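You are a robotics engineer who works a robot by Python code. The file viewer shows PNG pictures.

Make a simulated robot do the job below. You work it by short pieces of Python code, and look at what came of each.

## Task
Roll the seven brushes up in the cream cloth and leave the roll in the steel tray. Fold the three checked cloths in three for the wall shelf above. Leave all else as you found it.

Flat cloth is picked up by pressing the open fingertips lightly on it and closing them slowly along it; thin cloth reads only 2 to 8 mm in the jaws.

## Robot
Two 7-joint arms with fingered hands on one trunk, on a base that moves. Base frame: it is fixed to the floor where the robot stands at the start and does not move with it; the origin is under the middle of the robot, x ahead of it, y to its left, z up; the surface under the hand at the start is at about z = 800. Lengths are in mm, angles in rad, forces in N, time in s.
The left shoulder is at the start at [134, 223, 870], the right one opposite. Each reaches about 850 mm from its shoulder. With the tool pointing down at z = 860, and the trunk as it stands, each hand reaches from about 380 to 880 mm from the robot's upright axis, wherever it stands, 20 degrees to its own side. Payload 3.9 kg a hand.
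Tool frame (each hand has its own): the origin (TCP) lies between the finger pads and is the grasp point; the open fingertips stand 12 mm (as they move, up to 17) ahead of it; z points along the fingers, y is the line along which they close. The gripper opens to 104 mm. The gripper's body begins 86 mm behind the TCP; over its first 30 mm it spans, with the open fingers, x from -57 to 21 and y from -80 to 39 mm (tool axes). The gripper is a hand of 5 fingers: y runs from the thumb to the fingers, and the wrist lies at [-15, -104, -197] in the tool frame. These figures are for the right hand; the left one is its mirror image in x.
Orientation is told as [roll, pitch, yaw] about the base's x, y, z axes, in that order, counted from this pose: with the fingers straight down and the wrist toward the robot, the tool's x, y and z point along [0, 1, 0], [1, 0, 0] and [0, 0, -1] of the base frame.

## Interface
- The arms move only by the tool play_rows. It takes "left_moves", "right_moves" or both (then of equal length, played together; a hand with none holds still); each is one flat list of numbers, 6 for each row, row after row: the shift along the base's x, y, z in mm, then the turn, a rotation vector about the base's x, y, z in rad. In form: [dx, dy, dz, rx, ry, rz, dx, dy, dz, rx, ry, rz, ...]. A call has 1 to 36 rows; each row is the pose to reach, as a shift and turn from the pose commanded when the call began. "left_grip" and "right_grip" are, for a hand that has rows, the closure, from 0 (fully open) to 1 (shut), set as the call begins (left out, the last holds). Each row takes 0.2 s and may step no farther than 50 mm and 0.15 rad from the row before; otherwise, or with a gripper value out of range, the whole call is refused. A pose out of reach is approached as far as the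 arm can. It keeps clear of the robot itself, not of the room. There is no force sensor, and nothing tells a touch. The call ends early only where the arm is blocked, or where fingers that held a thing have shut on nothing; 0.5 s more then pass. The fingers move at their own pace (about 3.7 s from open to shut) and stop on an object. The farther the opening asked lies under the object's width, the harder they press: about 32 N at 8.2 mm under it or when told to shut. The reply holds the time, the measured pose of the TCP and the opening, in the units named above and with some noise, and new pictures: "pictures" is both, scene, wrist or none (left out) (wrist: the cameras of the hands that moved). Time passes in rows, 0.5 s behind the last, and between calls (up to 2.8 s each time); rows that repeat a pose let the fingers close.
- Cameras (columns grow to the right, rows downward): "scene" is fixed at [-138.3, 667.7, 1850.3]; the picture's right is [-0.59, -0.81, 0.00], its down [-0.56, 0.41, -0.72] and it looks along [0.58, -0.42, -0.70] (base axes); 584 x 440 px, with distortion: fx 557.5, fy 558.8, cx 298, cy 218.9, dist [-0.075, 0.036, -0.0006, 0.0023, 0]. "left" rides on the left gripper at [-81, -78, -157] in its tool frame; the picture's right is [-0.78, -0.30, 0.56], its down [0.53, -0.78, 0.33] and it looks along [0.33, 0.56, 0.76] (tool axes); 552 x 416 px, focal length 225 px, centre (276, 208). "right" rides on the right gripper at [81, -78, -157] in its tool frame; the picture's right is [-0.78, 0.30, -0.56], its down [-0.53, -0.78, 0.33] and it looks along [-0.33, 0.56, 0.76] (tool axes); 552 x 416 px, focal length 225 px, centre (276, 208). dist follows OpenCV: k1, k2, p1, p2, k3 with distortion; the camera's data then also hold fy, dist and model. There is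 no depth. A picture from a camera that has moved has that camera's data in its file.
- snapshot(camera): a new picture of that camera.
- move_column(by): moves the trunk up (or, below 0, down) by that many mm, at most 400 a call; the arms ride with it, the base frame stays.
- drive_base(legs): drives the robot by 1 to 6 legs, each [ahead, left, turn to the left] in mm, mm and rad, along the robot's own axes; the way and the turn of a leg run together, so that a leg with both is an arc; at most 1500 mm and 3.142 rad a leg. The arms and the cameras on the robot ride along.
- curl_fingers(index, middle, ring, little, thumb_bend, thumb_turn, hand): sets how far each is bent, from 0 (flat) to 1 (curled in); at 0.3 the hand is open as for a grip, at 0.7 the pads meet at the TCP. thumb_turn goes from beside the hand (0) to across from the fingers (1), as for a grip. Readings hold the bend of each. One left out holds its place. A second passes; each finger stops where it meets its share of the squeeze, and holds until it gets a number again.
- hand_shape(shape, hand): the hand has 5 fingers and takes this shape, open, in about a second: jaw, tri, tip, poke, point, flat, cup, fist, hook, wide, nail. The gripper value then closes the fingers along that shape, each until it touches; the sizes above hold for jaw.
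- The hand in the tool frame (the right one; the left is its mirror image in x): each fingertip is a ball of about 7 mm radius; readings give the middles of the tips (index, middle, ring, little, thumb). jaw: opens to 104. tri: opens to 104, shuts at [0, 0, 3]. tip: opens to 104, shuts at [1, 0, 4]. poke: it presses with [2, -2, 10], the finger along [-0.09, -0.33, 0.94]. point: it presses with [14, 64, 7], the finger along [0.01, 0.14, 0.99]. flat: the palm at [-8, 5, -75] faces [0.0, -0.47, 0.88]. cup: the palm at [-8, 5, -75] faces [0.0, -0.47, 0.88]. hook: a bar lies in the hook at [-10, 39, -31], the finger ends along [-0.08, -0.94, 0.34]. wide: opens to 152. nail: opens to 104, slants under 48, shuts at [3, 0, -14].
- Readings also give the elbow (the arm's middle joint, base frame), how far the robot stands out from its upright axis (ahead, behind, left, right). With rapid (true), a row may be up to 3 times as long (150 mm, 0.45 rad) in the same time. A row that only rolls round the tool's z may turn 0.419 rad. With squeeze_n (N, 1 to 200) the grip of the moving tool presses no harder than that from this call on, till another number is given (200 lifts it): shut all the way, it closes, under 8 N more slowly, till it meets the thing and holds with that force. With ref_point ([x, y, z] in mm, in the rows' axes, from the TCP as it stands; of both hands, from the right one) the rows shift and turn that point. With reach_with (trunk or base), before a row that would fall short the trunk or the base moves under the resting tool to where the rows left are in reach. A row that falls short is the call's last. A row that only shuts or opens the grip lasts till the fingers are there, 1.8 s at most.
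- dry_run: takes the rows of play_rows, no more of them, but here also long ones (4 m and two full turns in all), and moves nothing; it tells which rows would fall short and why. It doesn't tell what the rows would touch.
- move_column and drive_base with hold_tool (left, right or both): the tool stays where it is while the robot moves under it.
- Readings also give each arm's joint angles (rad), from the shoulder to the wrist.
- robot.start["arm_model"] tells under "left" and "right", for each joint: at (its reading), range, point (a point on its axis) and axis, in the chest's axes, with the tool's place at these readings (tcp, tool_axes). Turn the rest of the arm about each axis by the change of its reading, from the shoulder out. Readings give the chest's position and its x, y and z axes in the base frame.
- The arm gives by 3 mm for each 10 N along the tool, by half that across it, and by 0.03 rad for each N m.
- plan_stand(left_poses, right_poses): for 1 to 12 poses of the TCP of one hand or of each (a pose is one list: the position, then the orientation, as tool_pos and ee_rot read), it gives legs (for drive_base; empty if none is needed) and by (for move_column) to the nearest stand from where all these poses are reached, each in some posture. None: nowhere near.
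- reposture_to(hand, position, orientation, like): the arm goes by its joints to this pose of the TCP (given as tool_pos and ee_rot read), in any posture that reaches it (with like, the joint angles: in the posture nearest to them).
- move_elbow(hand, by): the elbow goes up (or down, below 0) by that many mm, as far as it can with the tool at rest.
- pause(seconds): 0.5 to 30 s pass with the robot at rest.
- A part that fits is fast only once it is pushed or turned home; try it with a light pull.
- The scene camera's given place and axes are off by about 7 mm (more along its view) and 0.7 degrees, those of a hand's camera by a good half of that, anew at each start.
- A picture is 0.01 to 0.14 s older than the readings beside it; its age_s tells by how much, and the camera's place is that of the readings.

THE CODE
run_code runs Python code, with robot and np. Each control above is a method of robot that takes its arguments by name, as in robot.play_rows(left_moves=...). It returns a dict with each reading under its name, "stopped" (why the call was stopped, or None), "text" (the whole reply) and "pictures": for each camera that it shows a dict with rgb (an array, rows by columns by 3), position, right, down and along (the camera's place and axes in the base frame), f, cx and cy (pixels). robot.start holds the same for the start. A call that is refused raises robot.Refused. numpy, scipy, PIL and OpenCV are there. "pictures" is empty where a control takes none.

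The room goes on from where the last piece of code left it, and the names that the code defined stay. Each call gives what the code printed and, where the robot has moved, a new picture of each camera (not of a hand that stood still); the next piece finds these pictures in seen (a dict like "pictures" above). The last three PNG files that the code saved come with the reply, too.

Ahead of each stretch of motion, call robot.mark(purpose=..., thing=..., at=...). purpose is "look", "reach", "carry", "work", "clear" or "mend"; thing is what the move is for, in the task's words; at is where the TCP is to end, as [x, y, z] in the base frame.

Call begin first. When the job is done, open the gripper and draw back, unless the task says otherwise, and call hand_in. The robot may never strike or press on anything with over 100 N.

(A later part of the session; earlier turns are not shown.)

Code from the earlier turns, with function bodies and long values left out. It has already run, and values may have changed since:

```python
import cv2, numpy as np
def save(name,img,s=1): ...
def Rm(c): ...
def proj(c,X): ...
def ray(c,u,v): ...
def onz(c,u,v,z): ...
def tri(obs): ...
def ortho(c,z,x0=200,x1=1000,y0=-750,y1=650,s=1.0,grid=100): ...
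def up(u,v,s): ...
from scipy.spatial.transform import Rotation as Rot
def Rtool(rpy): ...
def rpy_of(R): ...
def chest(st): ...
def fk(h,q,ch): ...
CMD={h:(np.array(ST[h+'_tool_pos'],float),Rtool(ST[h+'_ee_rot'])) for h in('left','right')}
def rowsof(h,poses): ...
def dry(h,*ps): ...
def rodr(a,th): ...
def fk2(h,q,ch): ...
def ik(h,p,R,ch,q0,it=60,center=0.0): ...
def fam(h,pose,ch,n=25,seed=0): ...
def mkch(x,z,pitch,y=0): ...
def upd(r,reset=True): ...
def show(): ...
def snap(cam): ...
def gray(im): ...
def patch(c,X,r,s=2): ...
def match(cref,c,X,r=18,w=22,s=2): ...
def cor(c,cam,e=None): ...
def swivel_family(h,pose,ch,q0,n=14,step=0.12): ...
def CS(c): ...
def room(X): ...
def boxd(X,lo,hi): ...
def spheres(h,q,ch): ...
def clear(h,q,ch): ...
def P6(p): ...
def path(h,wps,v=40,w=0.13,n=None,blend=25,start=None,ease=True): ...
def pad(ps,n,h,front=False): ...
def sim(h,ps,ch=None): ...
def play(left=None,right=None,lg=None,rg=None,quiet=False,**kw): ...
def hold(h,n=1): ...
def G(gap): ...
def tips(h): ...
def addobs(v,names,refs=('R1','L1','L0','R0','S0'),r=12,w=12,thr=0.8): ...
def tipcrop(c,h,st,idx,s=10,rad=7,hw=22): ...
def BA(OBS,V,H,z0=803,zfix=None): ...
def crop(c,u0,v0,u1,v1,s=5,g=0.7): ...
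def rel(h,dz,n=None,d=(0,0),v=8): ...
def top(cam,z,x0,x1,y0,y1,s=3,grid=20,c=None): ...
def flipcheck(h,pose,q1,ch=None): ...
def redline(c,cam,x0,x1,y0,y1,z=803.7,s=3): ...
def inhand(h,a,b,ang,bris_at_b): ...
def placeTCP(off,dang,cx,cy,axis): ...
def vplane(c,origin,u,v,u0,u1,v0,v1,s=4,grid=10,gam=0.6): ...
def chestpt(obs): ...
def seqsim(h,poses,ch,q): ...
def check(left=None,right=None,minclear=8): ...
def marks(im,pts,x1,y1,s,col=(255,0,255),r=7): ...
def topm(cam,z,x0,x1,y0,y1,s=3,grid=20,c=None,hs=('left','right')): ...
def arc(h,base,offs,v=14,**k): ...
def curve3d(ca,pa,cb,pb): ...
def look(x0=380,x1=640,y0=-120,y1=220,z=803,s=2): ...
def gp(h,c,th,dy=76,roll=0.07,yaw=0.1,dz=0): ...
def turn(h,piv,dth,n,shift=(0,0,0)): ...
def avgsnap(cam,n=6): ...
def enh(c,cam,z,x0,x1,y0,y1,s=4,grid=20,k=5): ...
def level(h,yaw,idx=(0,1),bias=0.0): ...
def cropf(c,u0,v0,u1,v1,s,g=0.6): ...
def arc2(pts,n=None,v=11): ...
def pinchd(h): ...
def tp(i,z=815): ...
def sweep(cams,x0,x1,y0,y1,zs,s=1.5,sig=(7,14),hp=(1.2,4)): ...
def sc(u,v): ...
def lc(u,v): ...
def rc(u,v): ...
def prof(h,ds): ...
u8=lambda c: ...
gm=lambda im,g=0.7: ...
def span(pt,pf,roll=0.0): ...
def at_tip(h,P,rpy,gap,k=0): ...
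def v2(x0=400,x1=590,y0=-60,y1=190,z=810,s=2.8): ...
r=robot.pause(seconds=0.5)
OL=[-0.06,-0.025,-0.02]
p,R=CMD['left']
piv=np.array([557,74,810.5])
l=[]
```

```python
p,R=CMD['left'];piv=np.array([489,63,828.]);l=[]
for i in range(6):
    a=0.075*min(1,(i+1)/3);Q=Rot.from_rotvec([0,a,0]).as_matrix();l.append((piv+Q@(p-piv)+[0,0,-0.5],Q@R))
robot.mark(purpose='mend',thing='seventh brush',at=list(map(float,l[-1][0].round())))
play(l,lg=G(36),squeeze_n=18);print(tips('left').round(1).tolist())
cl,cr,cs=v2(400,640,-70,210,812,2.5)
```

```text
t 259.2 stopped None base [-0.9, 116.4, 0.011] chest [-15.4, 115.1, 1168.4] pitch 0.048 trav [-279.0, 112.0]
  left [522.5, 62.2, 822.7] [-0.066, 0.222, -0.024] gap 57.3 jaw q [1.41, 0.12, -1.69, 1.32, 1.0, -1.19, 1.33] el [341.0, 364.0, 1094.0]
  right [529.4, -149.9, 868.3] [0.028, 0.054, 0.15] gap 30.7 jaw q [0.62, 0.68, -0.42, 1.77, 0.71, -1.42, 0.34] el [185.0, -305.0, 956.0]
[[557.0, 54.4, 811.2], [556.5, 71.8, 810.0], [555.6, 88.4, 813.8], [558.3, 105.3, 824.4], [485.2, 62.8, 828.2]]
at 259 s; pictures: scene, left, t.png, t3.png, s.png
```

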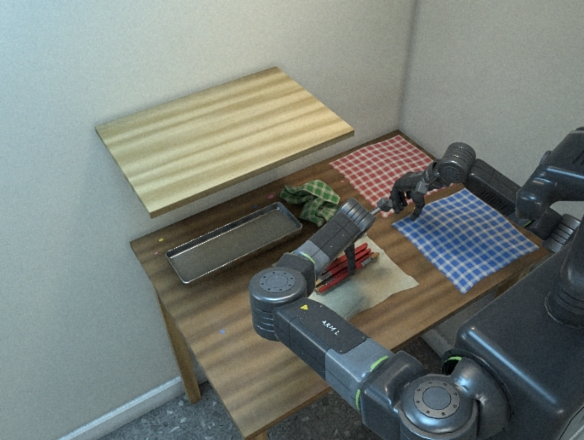

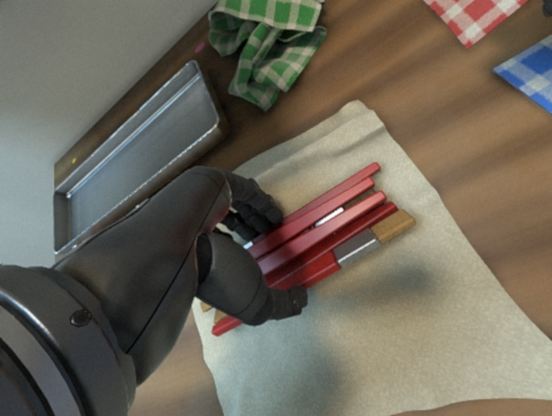

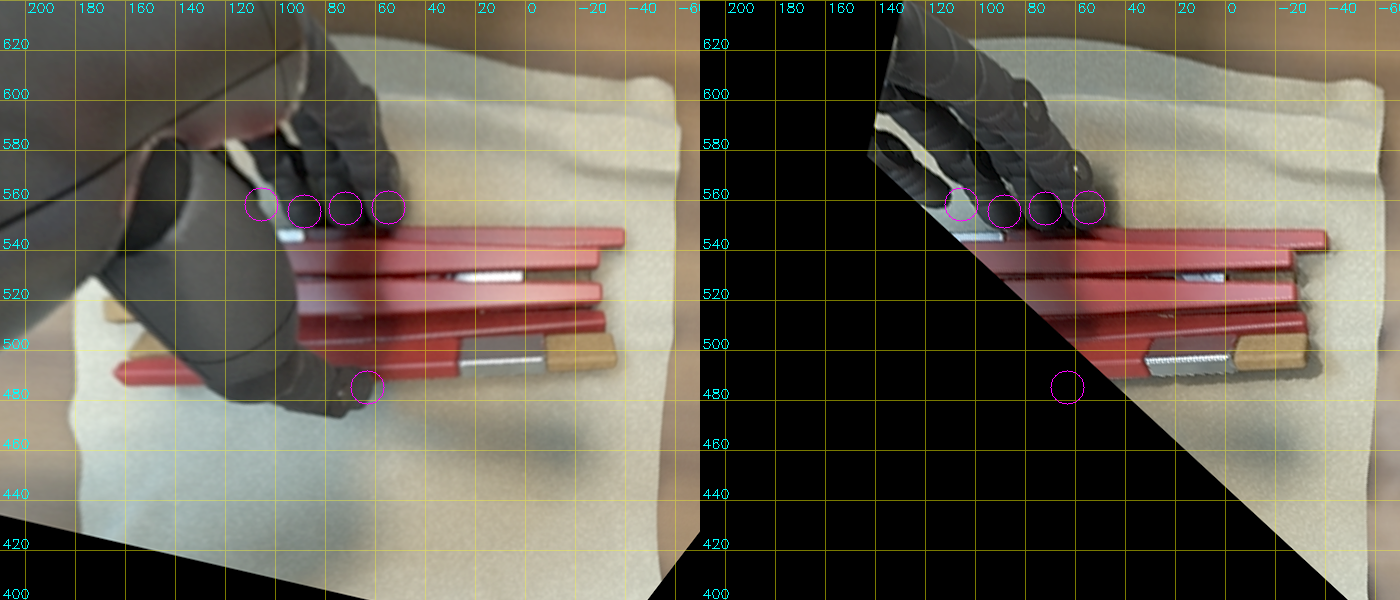

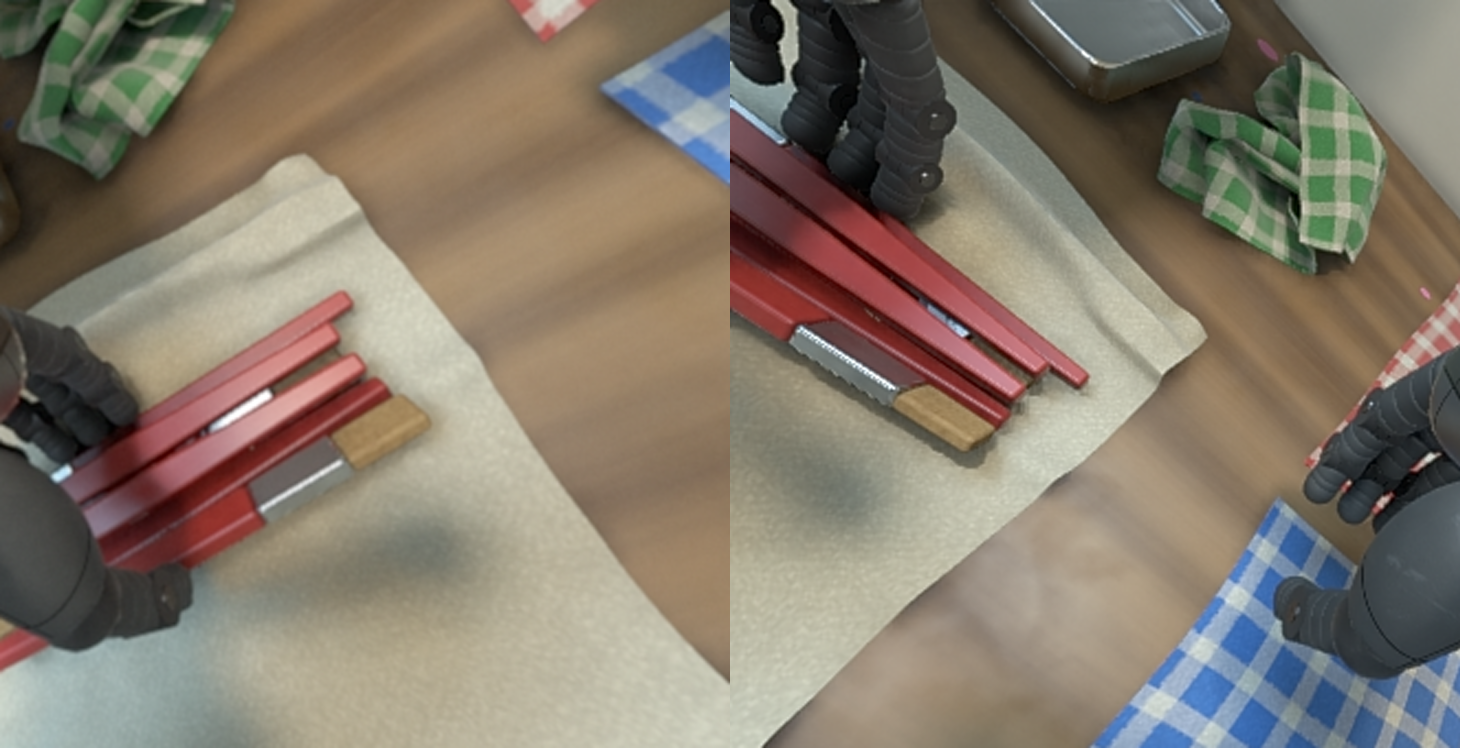

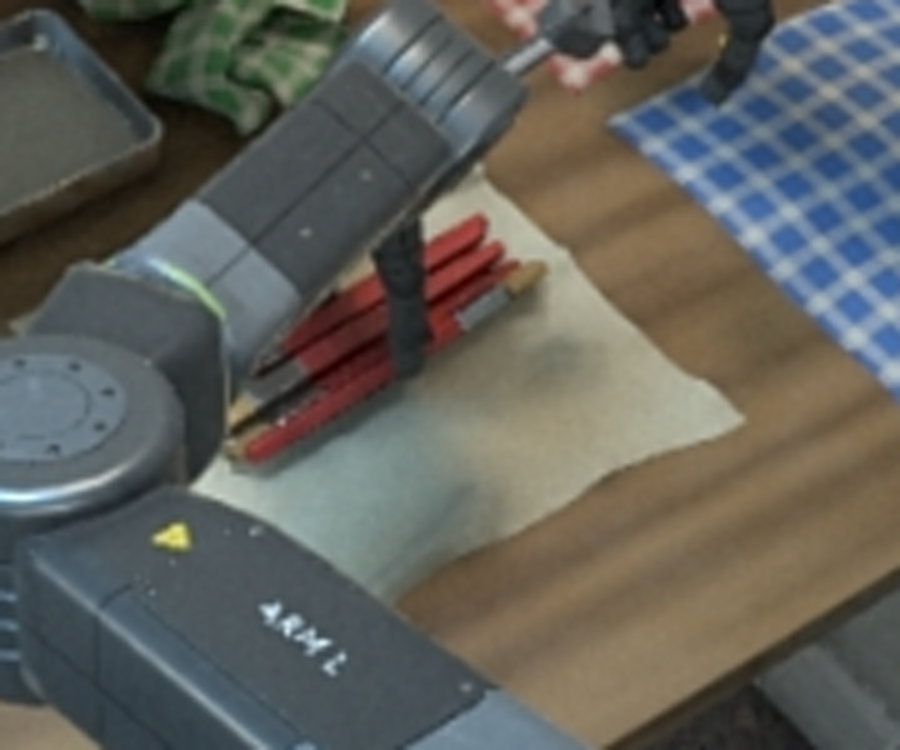

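```python
p,R=CMD['left'];piv=np.array([557,72,810.5]);l=[]
for i in range(4):
    a=-0.19*(i+1)/4;Q=Rot.from_rotvec([0,a,0]).as_matrix();l.append((piv+Q@(p-piv)+[0,0,0.5],Q@R))
robot.mark(purpose='mend',thing='brushes',at=list(map(float,l[-1][0].round())))
play(l,squeeze_n=10,quiet=True);print(tips('left').round(1).tolist())
OL=[-0.03,0.055,-0.1];OR=[0.03,0.055,0.05]
p,R=CMD['left']
l=[(p,R)]*3+path('left',[(p+[0,0,28],R),[565,135,860]+OL,[598,160,848]+OL],v=[10,25,20])
r=hold('right',5)+path('right',[[570,-90,868]+OR,[583,-45,848]+OR],n=len(l)-5)
if check(l,r):
    robot.mark(purpose='reach',thing='cream cloth',at=[598,160,848])
    play(l[:6],r[:6],lg=G(70),quiet=True);play(l[6:],r[6:],lg=G(38),rg=G(38))
    cl,cr,cs=v2(440,680,-80,220,804,2.35)
```

```text
[[556.8, 54.7, 810.9], [556.7, 72.8, 810.8], [556.2, 89.2, 813.7], [555.1, 105.6, 824.4], [482.6, 62.0, 814.0]]
left 14 {'clear': (50, 'table', 'knuck'), 'err': np.float64(0.2), 'margin': np.float64(0.56), 'q': [1.47, 0.33, -1.71, 1.33, 0.96, -1.01, 1.12], 'el': [332.0, 429.0, 1116.0]}
right 14 {'clear': (37, 'side', 'elbow'), 'err': np.float64(0.3), 'margin': np.float64(0.53), 'q': [0.79, 0.39, -0.6, 1.55, 0.45, -1.44, 0.52], 'el': [248.0, -219.0, 947.0]}
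['every row is in reach']
t 265.2 stopped None base [-0.9, 116.4, 0.011] chest [-14.2, 116.1, 1168.6] pitch 0.049 trav [-279.0, 112.0]
  left [597.4, 160.6, 845.1] [-0.033, 0.056, -0.096] gap 39.0 jaw q [1.47, 0.33, -1.72, 1.34, 0.95, -1.01, 1.14] el [332.0, 431.0, 1113.0]
  right [582.7, -44.2, 848.1] [0.03, 0.056, 0.054] gap 37.1 jaw q [0.78, 0.39, -0.59, 1.55, 0.45, -1.44, 0.51] el [245.0, -218.0, 946.0]
at 265 s; pictures: scene, right, left, t.png, t3.png, s.png
```

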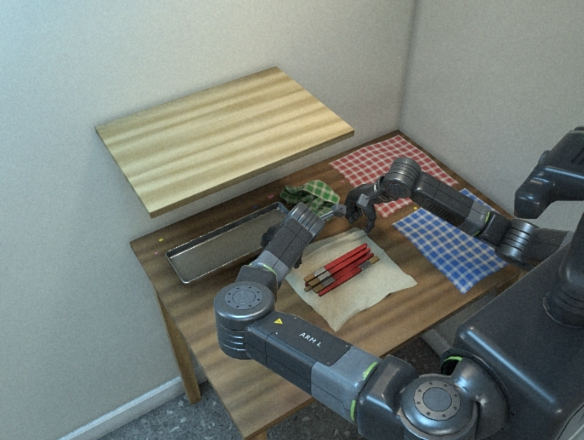

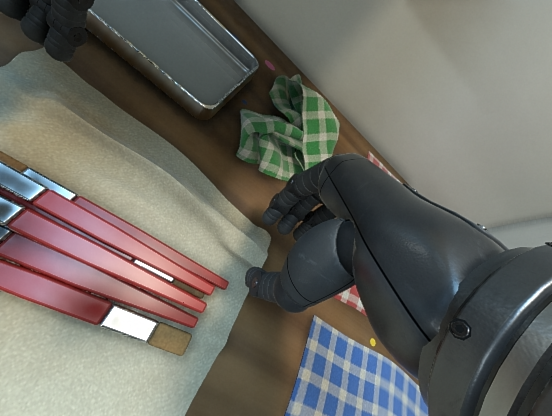

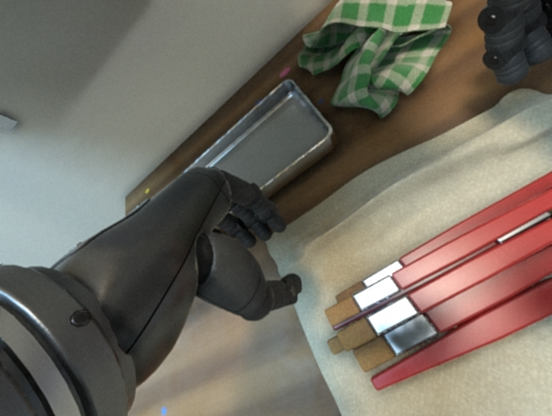

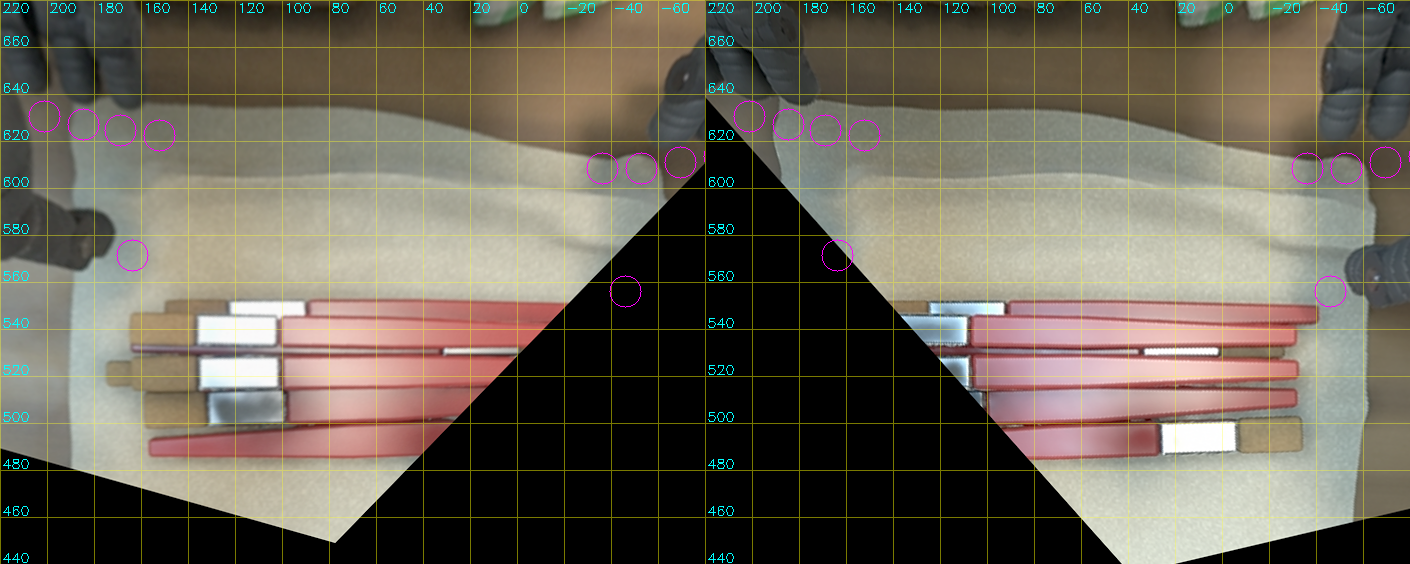

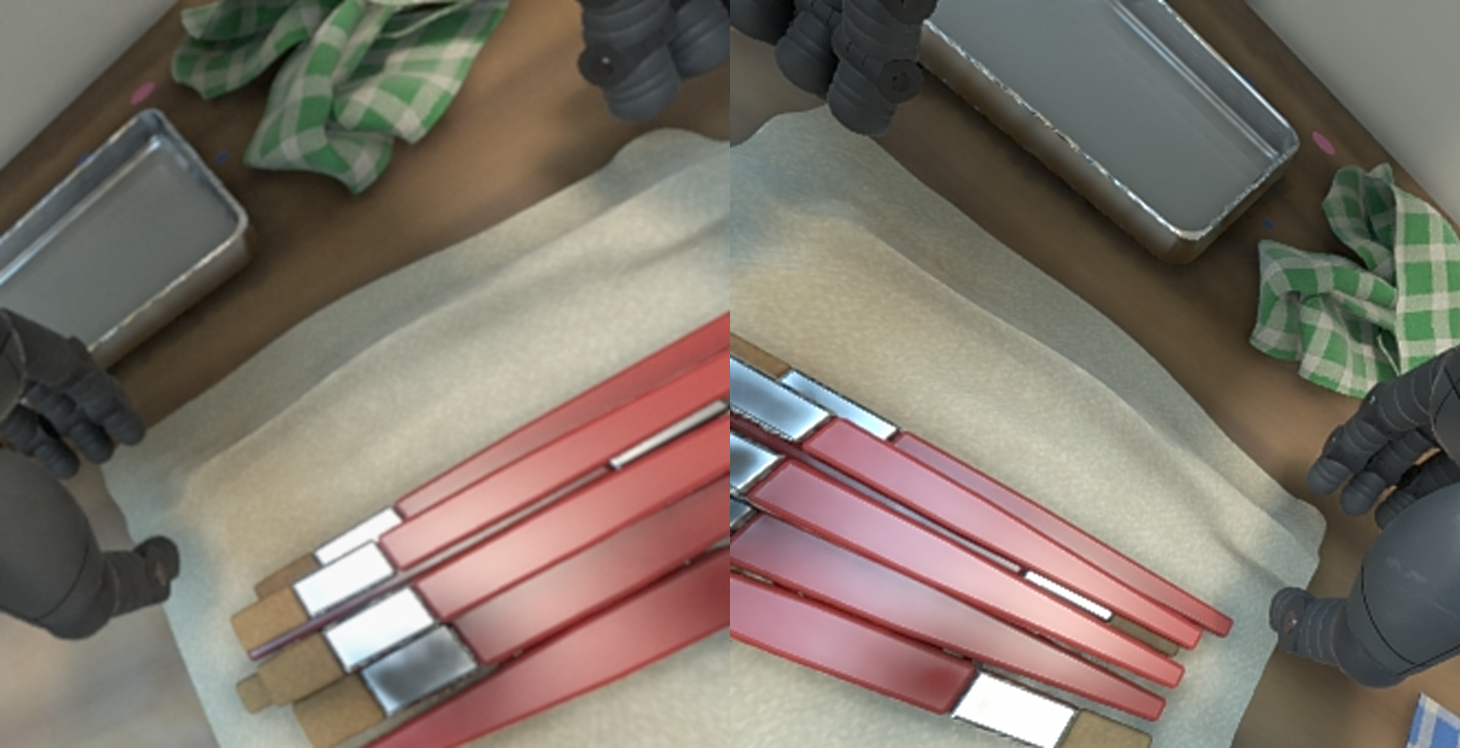

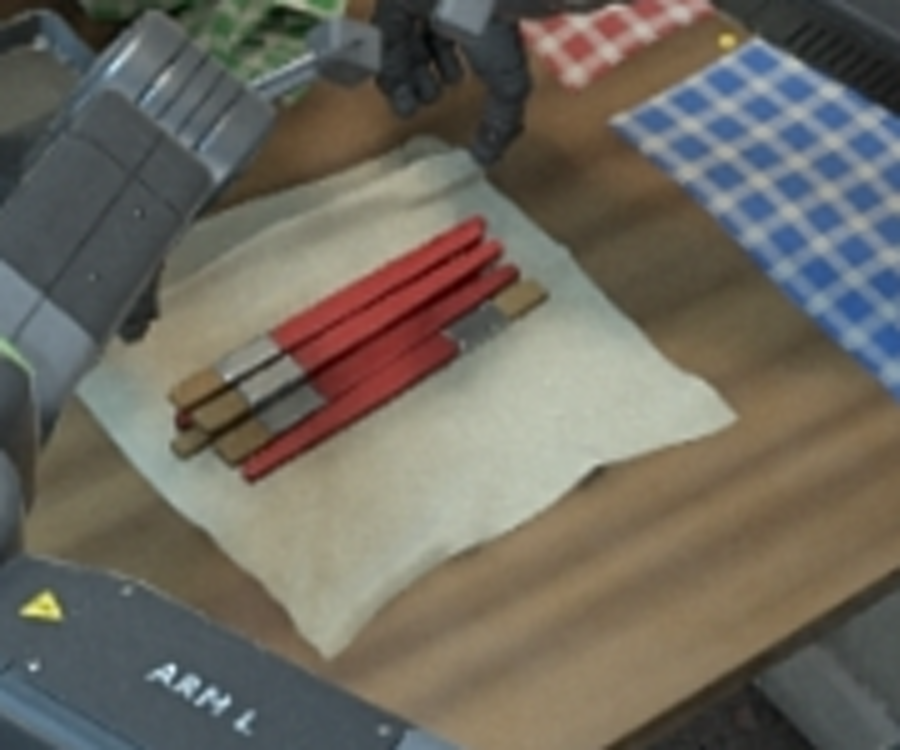

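```python
OL=[-0.03,0.055,-0.05];OR=[0.03,0.055,0.0]
l=path('left',[[605,168,822]+OL,[605,168,811]+OL],v=[12,5]);r=path('right',[[585,-47,822]+OR,[585,-47,811]+OR],v=[12,5],n=len(l))
def pinch_rows(h,start,d=19,n=10,dz=-1):
    p,R=start;u=-R[:,1].copy();u[2]=0;u/=np.linalg.norm(u)
    return [(p+u*d*(i+1)/n+[0,0,dz*(i+1)/n],R) for i in range(n)]
if check(l,r):
    robot.mark(purpose='reach',thing='cream cloth',at=[605,168,811])
    play(l,r,quiet=True);print(tips('left').round(1).tolist(),tips('right').round(1).tolist())
    robot.mark(purpose='work',thing='cream cloth',at=[586,168,810])
    play(pinch_rows('left',CMD['left']),pinch_rows('right',CMD['right'],18),lg=1,rg=1,squeeze_n=6)
    print(pinchd('left'),pinchd('right'))
    cl,cr,cs=v2(440,680,-80,220,810,2.35)
```

```text
left 6 {'clear': (45, 'table', 'knuck'), 'err': np.float64(0.3), 'margin': np.float64(0.71), 'q': [1.42, 0.31, -1.73, 1.26, 0.91, -0.97, 1.17], 'el': [332.0, 422.0, 1097.0]}
right 6 {'clear': (45, 'table', 'knuck'), 'err': np.float64(0.3), 'margin': np.float64(0.57), 'q': [0.74, 0.37, -0.6, 1.5, 0.38, -1.37, 0.56], 'el': [238.0, -214.0, 934.0]}
['every row is in reach']
[[630.2, 161.3, 808.5], [630.6, 178.5, 808.3], [634.2, 194.0, 811.0], [636.9, 210.6, 822.6], [579.7, 170.3, 812.0]] [[610.6, -40.4, 807.7], [610.6, -57.1, 809.2], [611.9, -73.0, 809.2], [613.7, -89.9, 822.1], [558.3, -46.8, 811.1]]
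t 269.5 stopped None base [-0.9, 116.4, 0.011] chest [-15.5, 116.3, 1168.3] pitch 0.048 trav [-279.0, 112.0]
  left [586.9, 168.5, 812.3] [-0.035, 0.049, -0.052] gap 0.0 jaw q [1.41, 0.34, -1.74, 1.35, 0.86, -0.99, 1.24] el [328.0, 435.0, 1096.0]
  right [567.4, -45.5, 812.5] [0.033, 0.056, 0.004] gap 0.0 jaw q [0.69, 0.39, -0.6, 1.57, 0.38, -1.39, 0.58] el [225.0, -219.0, 928.0]
[ 9.9 11.7] [14.3 17. ]
at 269 s; pictures: scene, right, left, t.png, t3.png, s.png
```

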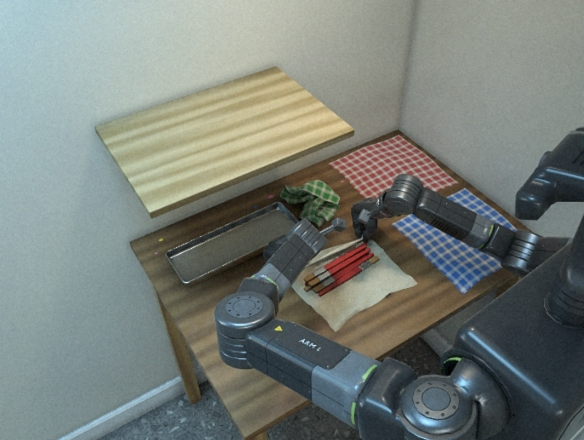

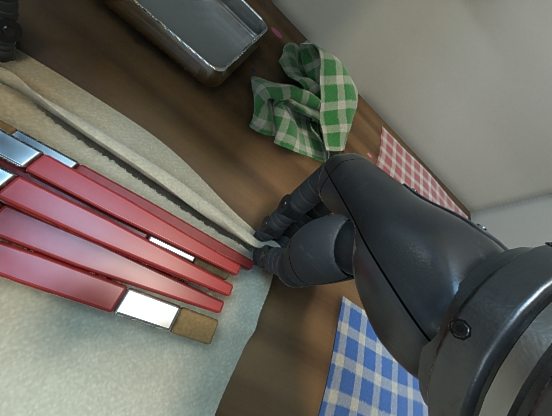

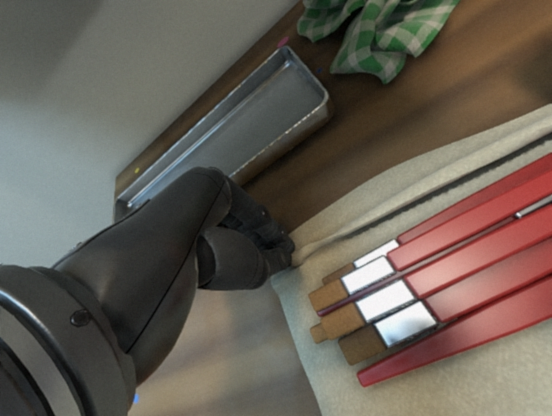

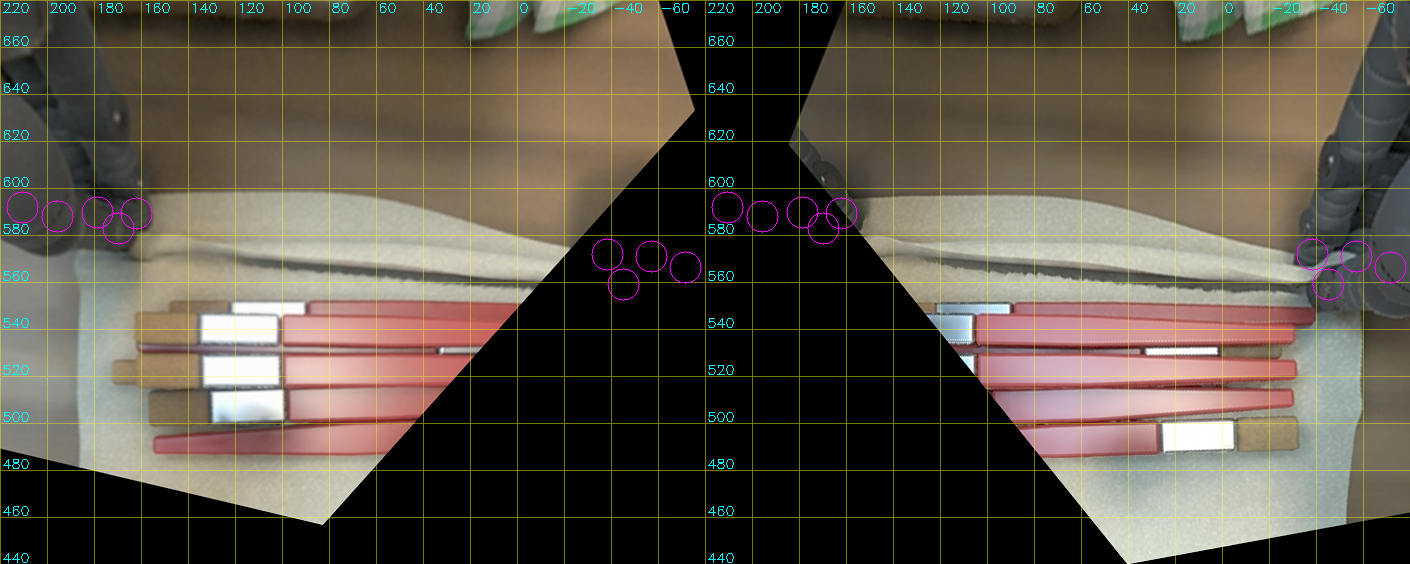

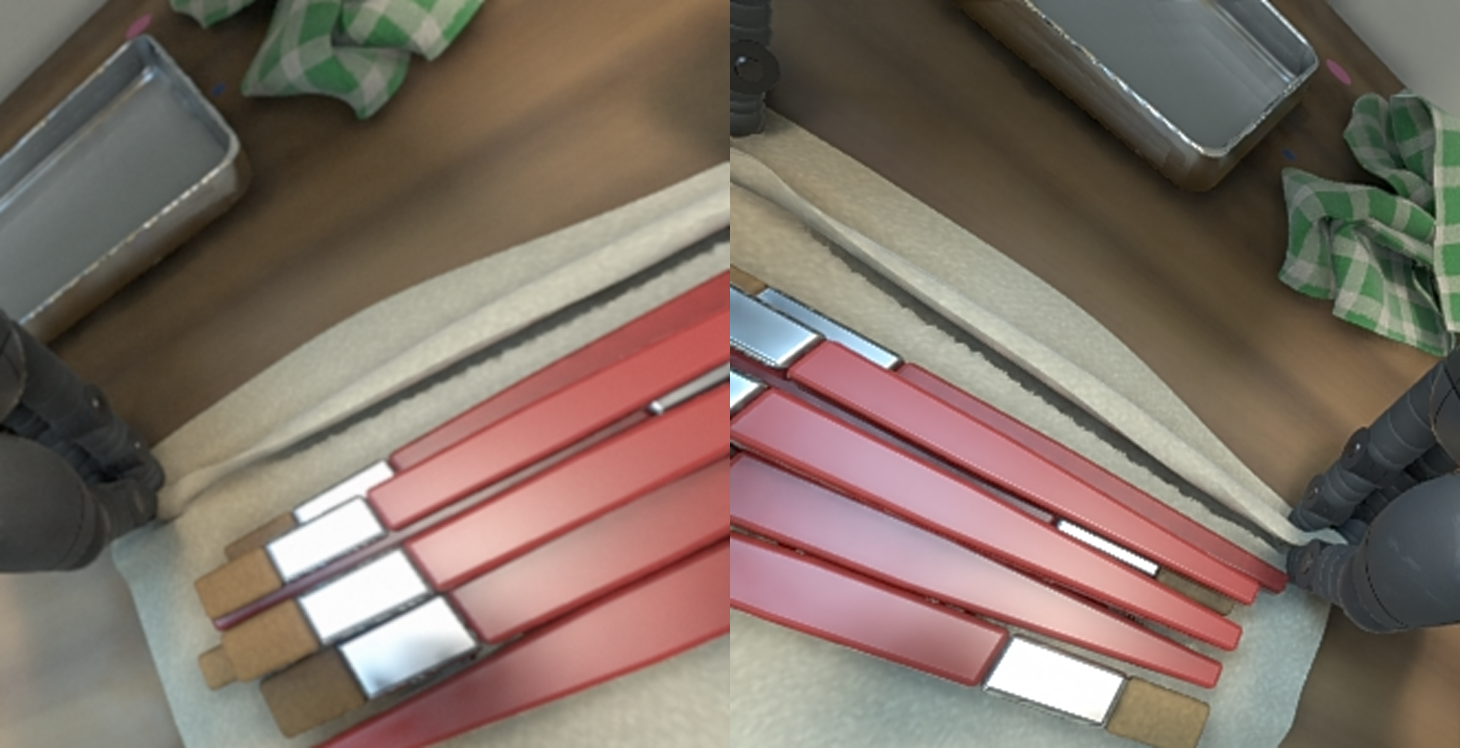

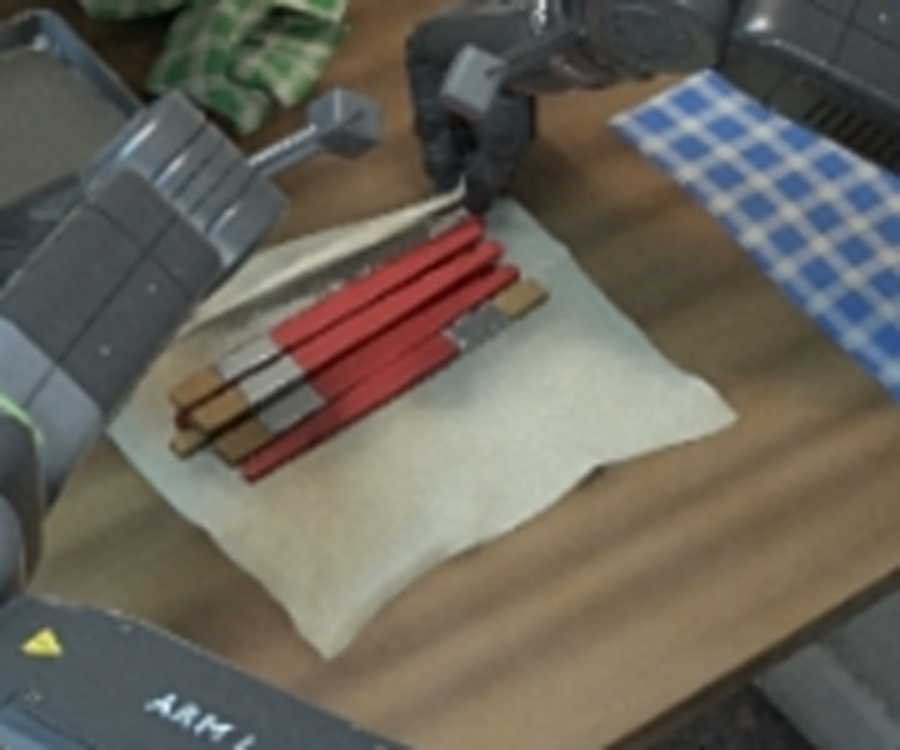

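```python
pf=np.array([590.,170,806.6]);l=[]
for i,(x,z) in enumerate([(576,811),(571,813.5),(566,815),(560,815.5),(555,814),(553,811),(553,808)]):
    d=590-x;P_,g=span([x,171+0.03*d,z],pf,-0.03);l.append(P_)
l=path('left',[l[1]],n=2,ease=False)+l[2:]
print([np.round(rpy_of(p[1]),2).tolist() for p in l],g)
l=path('left',[l[1],l[2],l[3],l[4],l[5],l[6]],v=6,w=0.12,ease=False)
if check(l):
    robot.mark(purpose='mend',thing='cream cloth',at=list(map(float,l[-1][0].round())))
    play(l,lg=G(23));print(tips('left').round(1).tolist())
    cl,cr,cs=v2(440,680,-80,220,810,2.35)
```

```text
[[-0.03, 0.17, -0.07], [-0.03, 0.29, -0.08], [-0.03, 0.29, -0.07], [-0.03, 0.25, -0.06], [-0.03, 0.17, -0.06], [-0.03, 0.08, -0.06], [-0.03, 0.0, -0.06]] 23.0865487744546
left 5 {'clear': (42, 'table', 'knuck'), 'err': np.float64(0.1), 'margin': np.float64(0.66), 'q': [1.44, 0.38, -1.81, 1.47, 0.78, -0.99, 1.36], 'el': [325.0, 447.0, 1104.0]}
['every row is in reach']
t 271.0 stopped None base [-0.9, 116.4, 0.011] chest [-15.2, 116.4, 1167.7] pitch 0.049 trav [-279.0, 112.0]
  left [571.9, 170.8, 811.2] [-0.033, -0.004, -0.061] gap 25.6 jaw q [1.42, 0.39, -1.79, 1.47, 0.75, -1.0, 1.36] el [324.0, 449.0, 1098.0]
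  right [567.6, -45.5, 812.4] [0.033, 0.056, 0.004] gap 0.0 jaw q [0.69, 0.39, -0.6, 1.57, 0.38, -1.39, 0.58] el [225.0, -219.0, 927.0]
[[591.2, 163.2, 808.5], [592.7, 180.3, 808.3], [592.0, 197.2, 811.0], [593.8, 212.8, 822.3], [561.8, 170.8, 810.5]]
at 271 s; pictures: scene, left, t.png, t3.png, s.png
```

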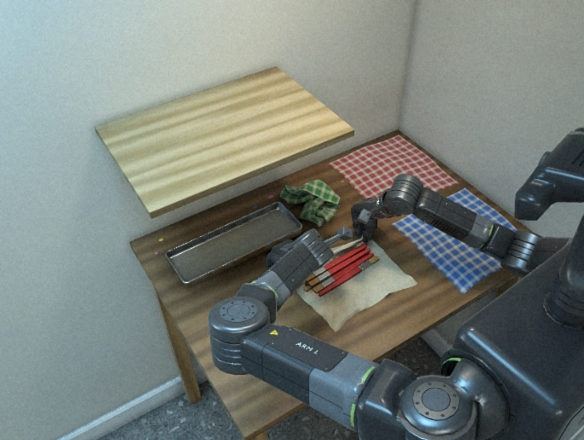

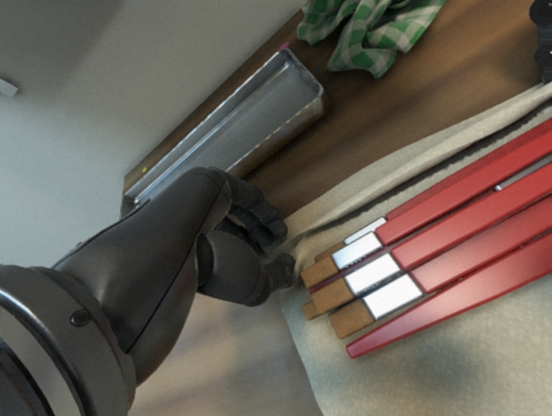

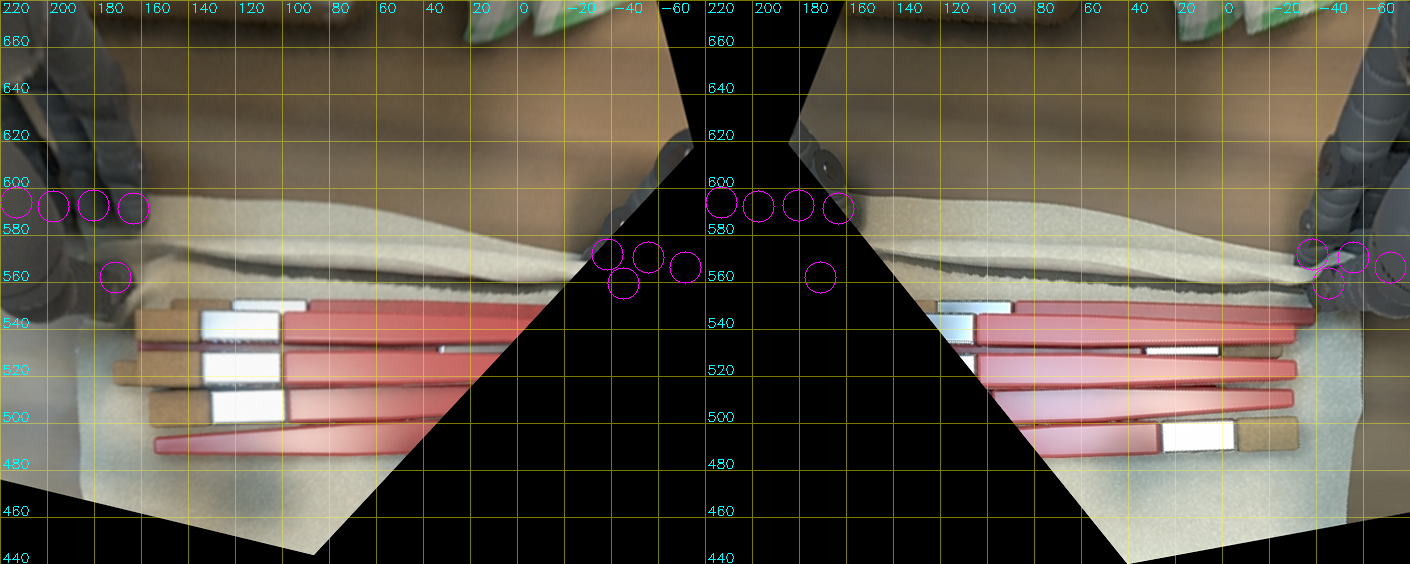

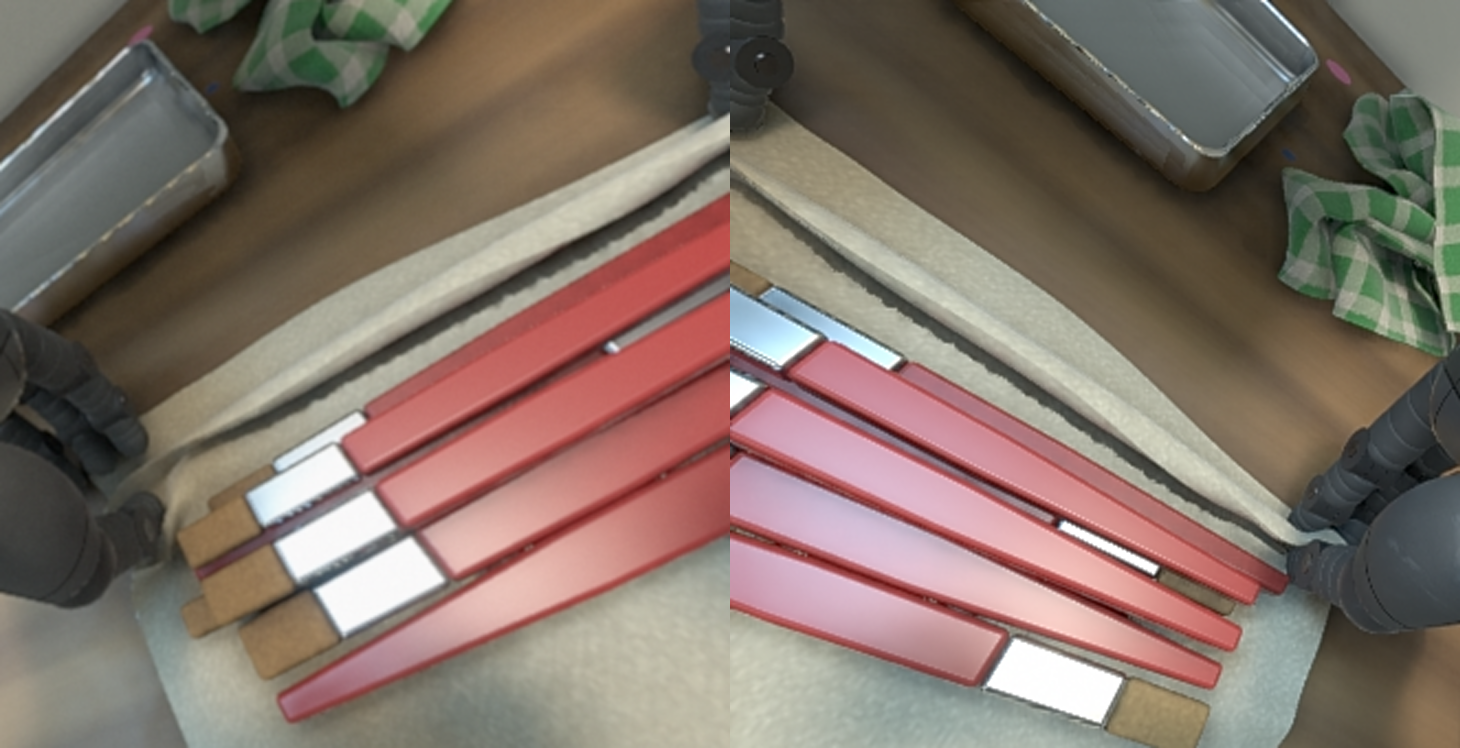

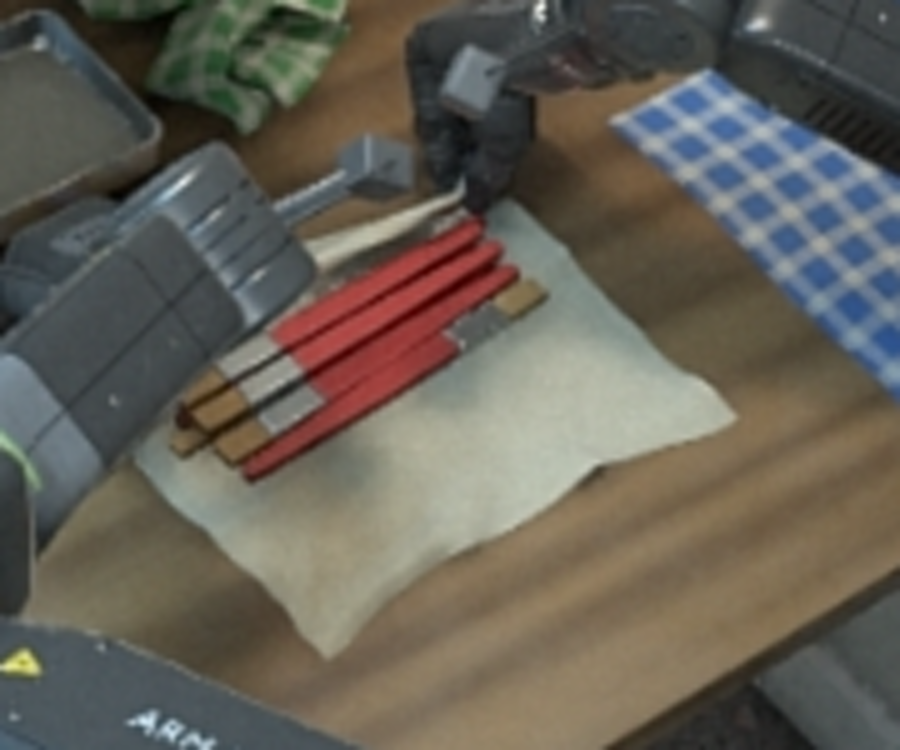

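```python
def fpose(h,pf,rpy,gap):
    """TCP pose with the mid point of index and middle tips at pf"""
    m=1 if h=='right' else -1;R=Rtool(rpy);return (np.array(pf,float)-R@np.array([-2.5*m,gap/2+7.3,3.9]),R)
w=[fpose('left',[592,171.5,807.0],[-0.03,0.14,-0.06],26),fpose('left',[600,171,807.0],[-0.03,0.22,-0.06],32),fpose('left',[628,170,807],[-0.03,0.12,-0.05],40),fpose('left',[630,170,806.6],[-0.03,0.015,-0.05],40)]
l=path('left',w,v=9,w=0.1)
if check(l):
    robot.mark(purpose='mend',thing='cream cloth',at=list(map(float,l[-1][0].round())))
    play(l,lg=G(40));print(tips('left').round(1).tolist())
    cl,cr,cs=v2(440,680,-80,220,804,2.35)
```

```text
left 8 {'clear': (45, 'table', 'knuck'), 'err': np.float64(0.4), 'margin': np.float64(0.69), 'q': [1.44, 0.32, -1.79, 1.3, 0.86, -0.94, 1.26], 'el': [332.0, 427.0, 1103.0]}
['every row is in reach']
t 273.2 stopped None base [-0.9, 116.4, 0.011] chest [-16.2, 116.4, 1169.0] pitch 0.047 trav [-279.0, 112.0]
  left [602.6, 168.0, 813.0] [-0.035, 0.009, -0.058] gap 39.0 jaw q [1.43, 0.32, -1.78, 1.3, 0.84, -0.94, 1.25] el [330.0, 429.0, 1100.0]
  right [567.3, -45.3, 812.5] [0.033, 0.056, 0.004] gap 0.0 jaw q [0.69, 0.39, -0.6, 1.57, 0.38, -1.39, 0.58] el [225.1, -219.0, 928.0]
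[[630.4, 160.6, 807.9], [630.3, 176.0, 808.4], [632.8, 194.7, 811.2], [635.1, 210.0, 823.0], [574.9, 169.1, 809.9]]
at 273 s; pictures: scene, left, t.png, t3.png, s.png
```

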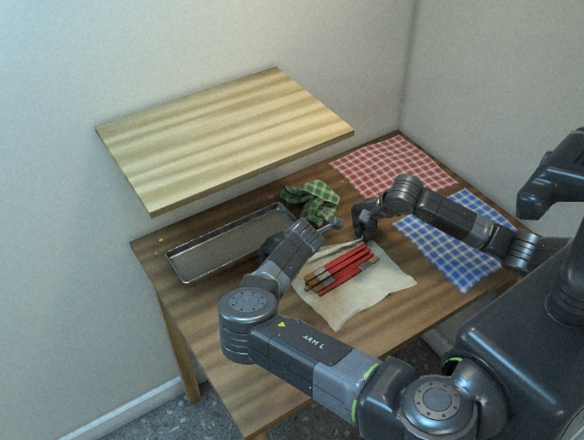

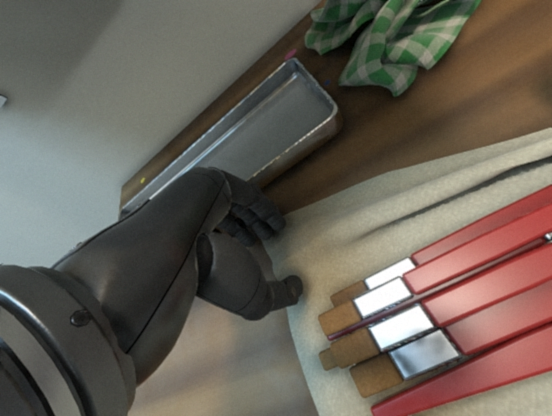

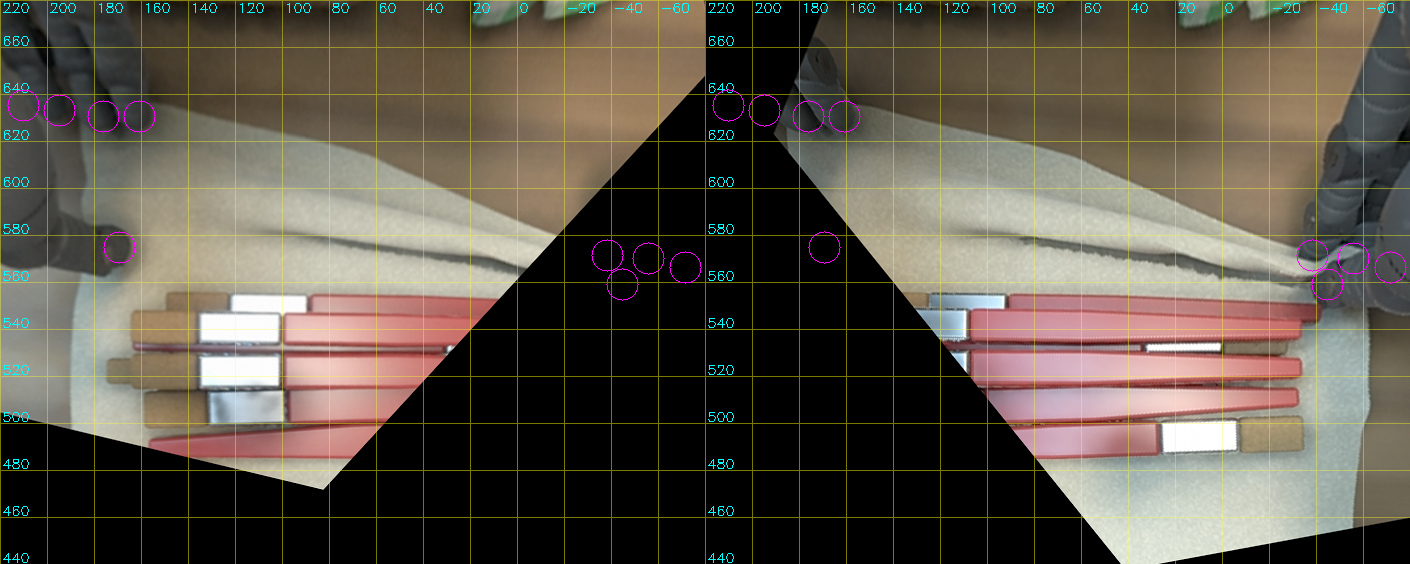

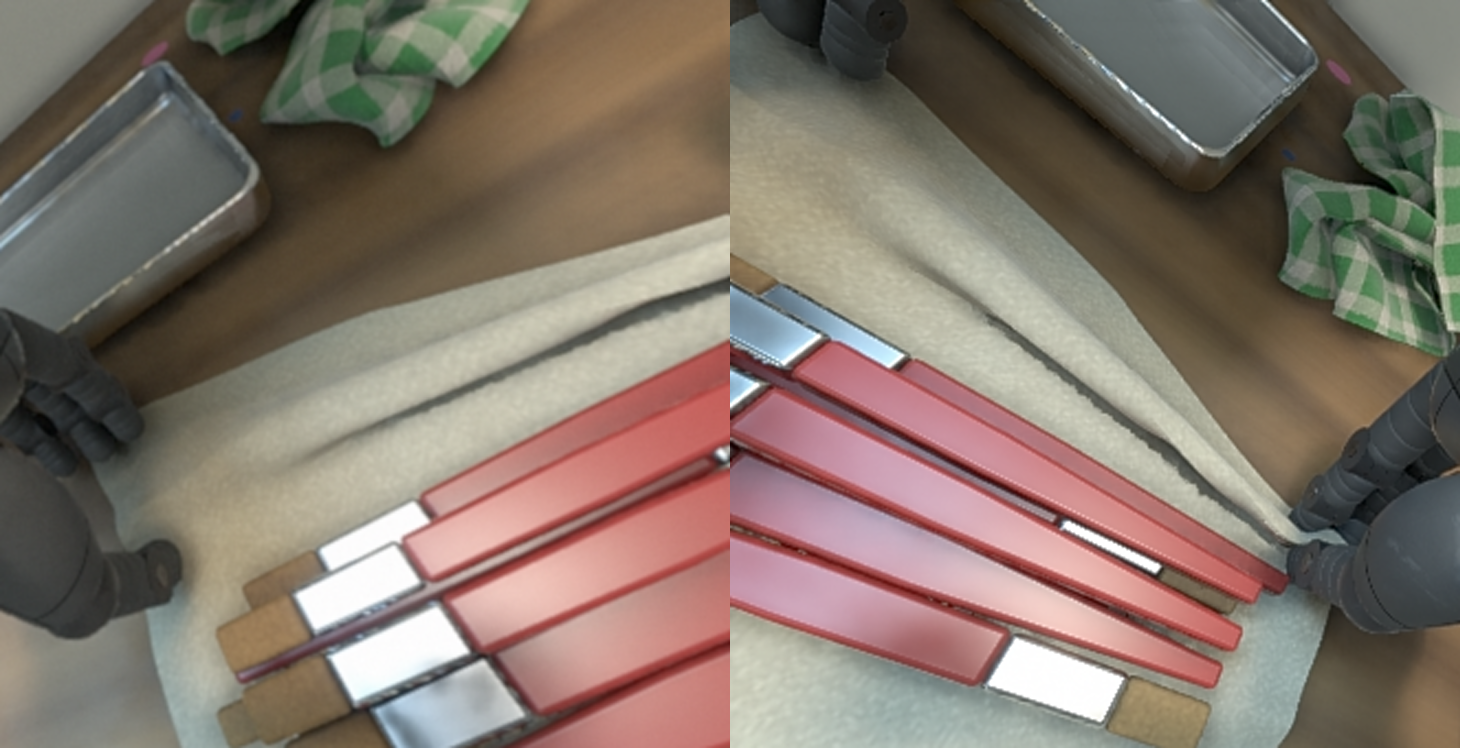

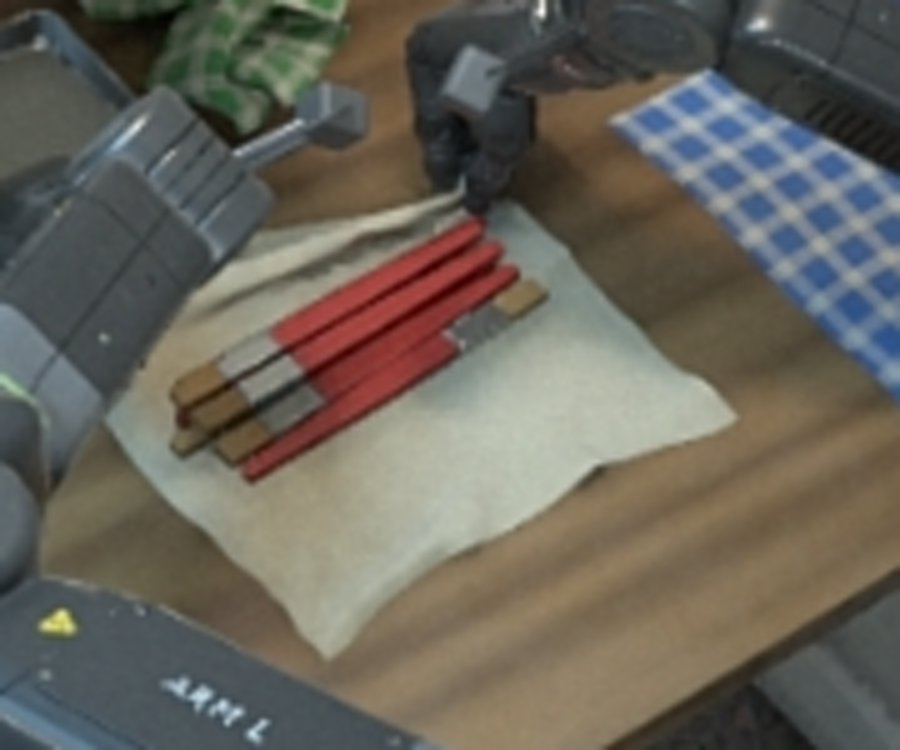

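```python
robot.mark(purpose='work',thing='cream cloth',at=[587,169,810])
play(pinch_rows('left',CMD['left'],16),lg=1,squeeze_n=6)
print(pinchd('left'),pinchd('right'),tips('left').round(1).tolist())
cl,cr,cs=v2(440,680,-80,220,810,2.35)
```

```text
t 275.6 stopped None base [-0.9, 116.4, 0.011] chest [-15.7, 116.4, 1169.0] pitch 0.047 trav [-279.0, 112.0]
  left [588.0, 169.3, 812.5] [-0.031, 0.011, -0.049] gap 0.0 jaw q [1.43, 0.35, -1.78, 1.38, 0.81, -0.97, 1.31] el [328.0, 436.9, 1100.0]
  right [567.4, -45.5, 812.4] [0.033, 0.056, 0.004] gap 0.0 jaw q [0.69, 0.39, -0.6, 1.57, 0.38, -1.39, 0.58] el [225.1, -219.0, 928.0]
[12.9 15.6] [14.3 15.5] [[590.5, 162.6, 808.2], [590.6, 179.8, 808.6], [590.1, 198.1, 811.2], [591.9, 212.2, 822.8], [579.3, 169.0, 808.0]]
at 276 s; pictures: scene, left, t.png, t3.png, s.png
```

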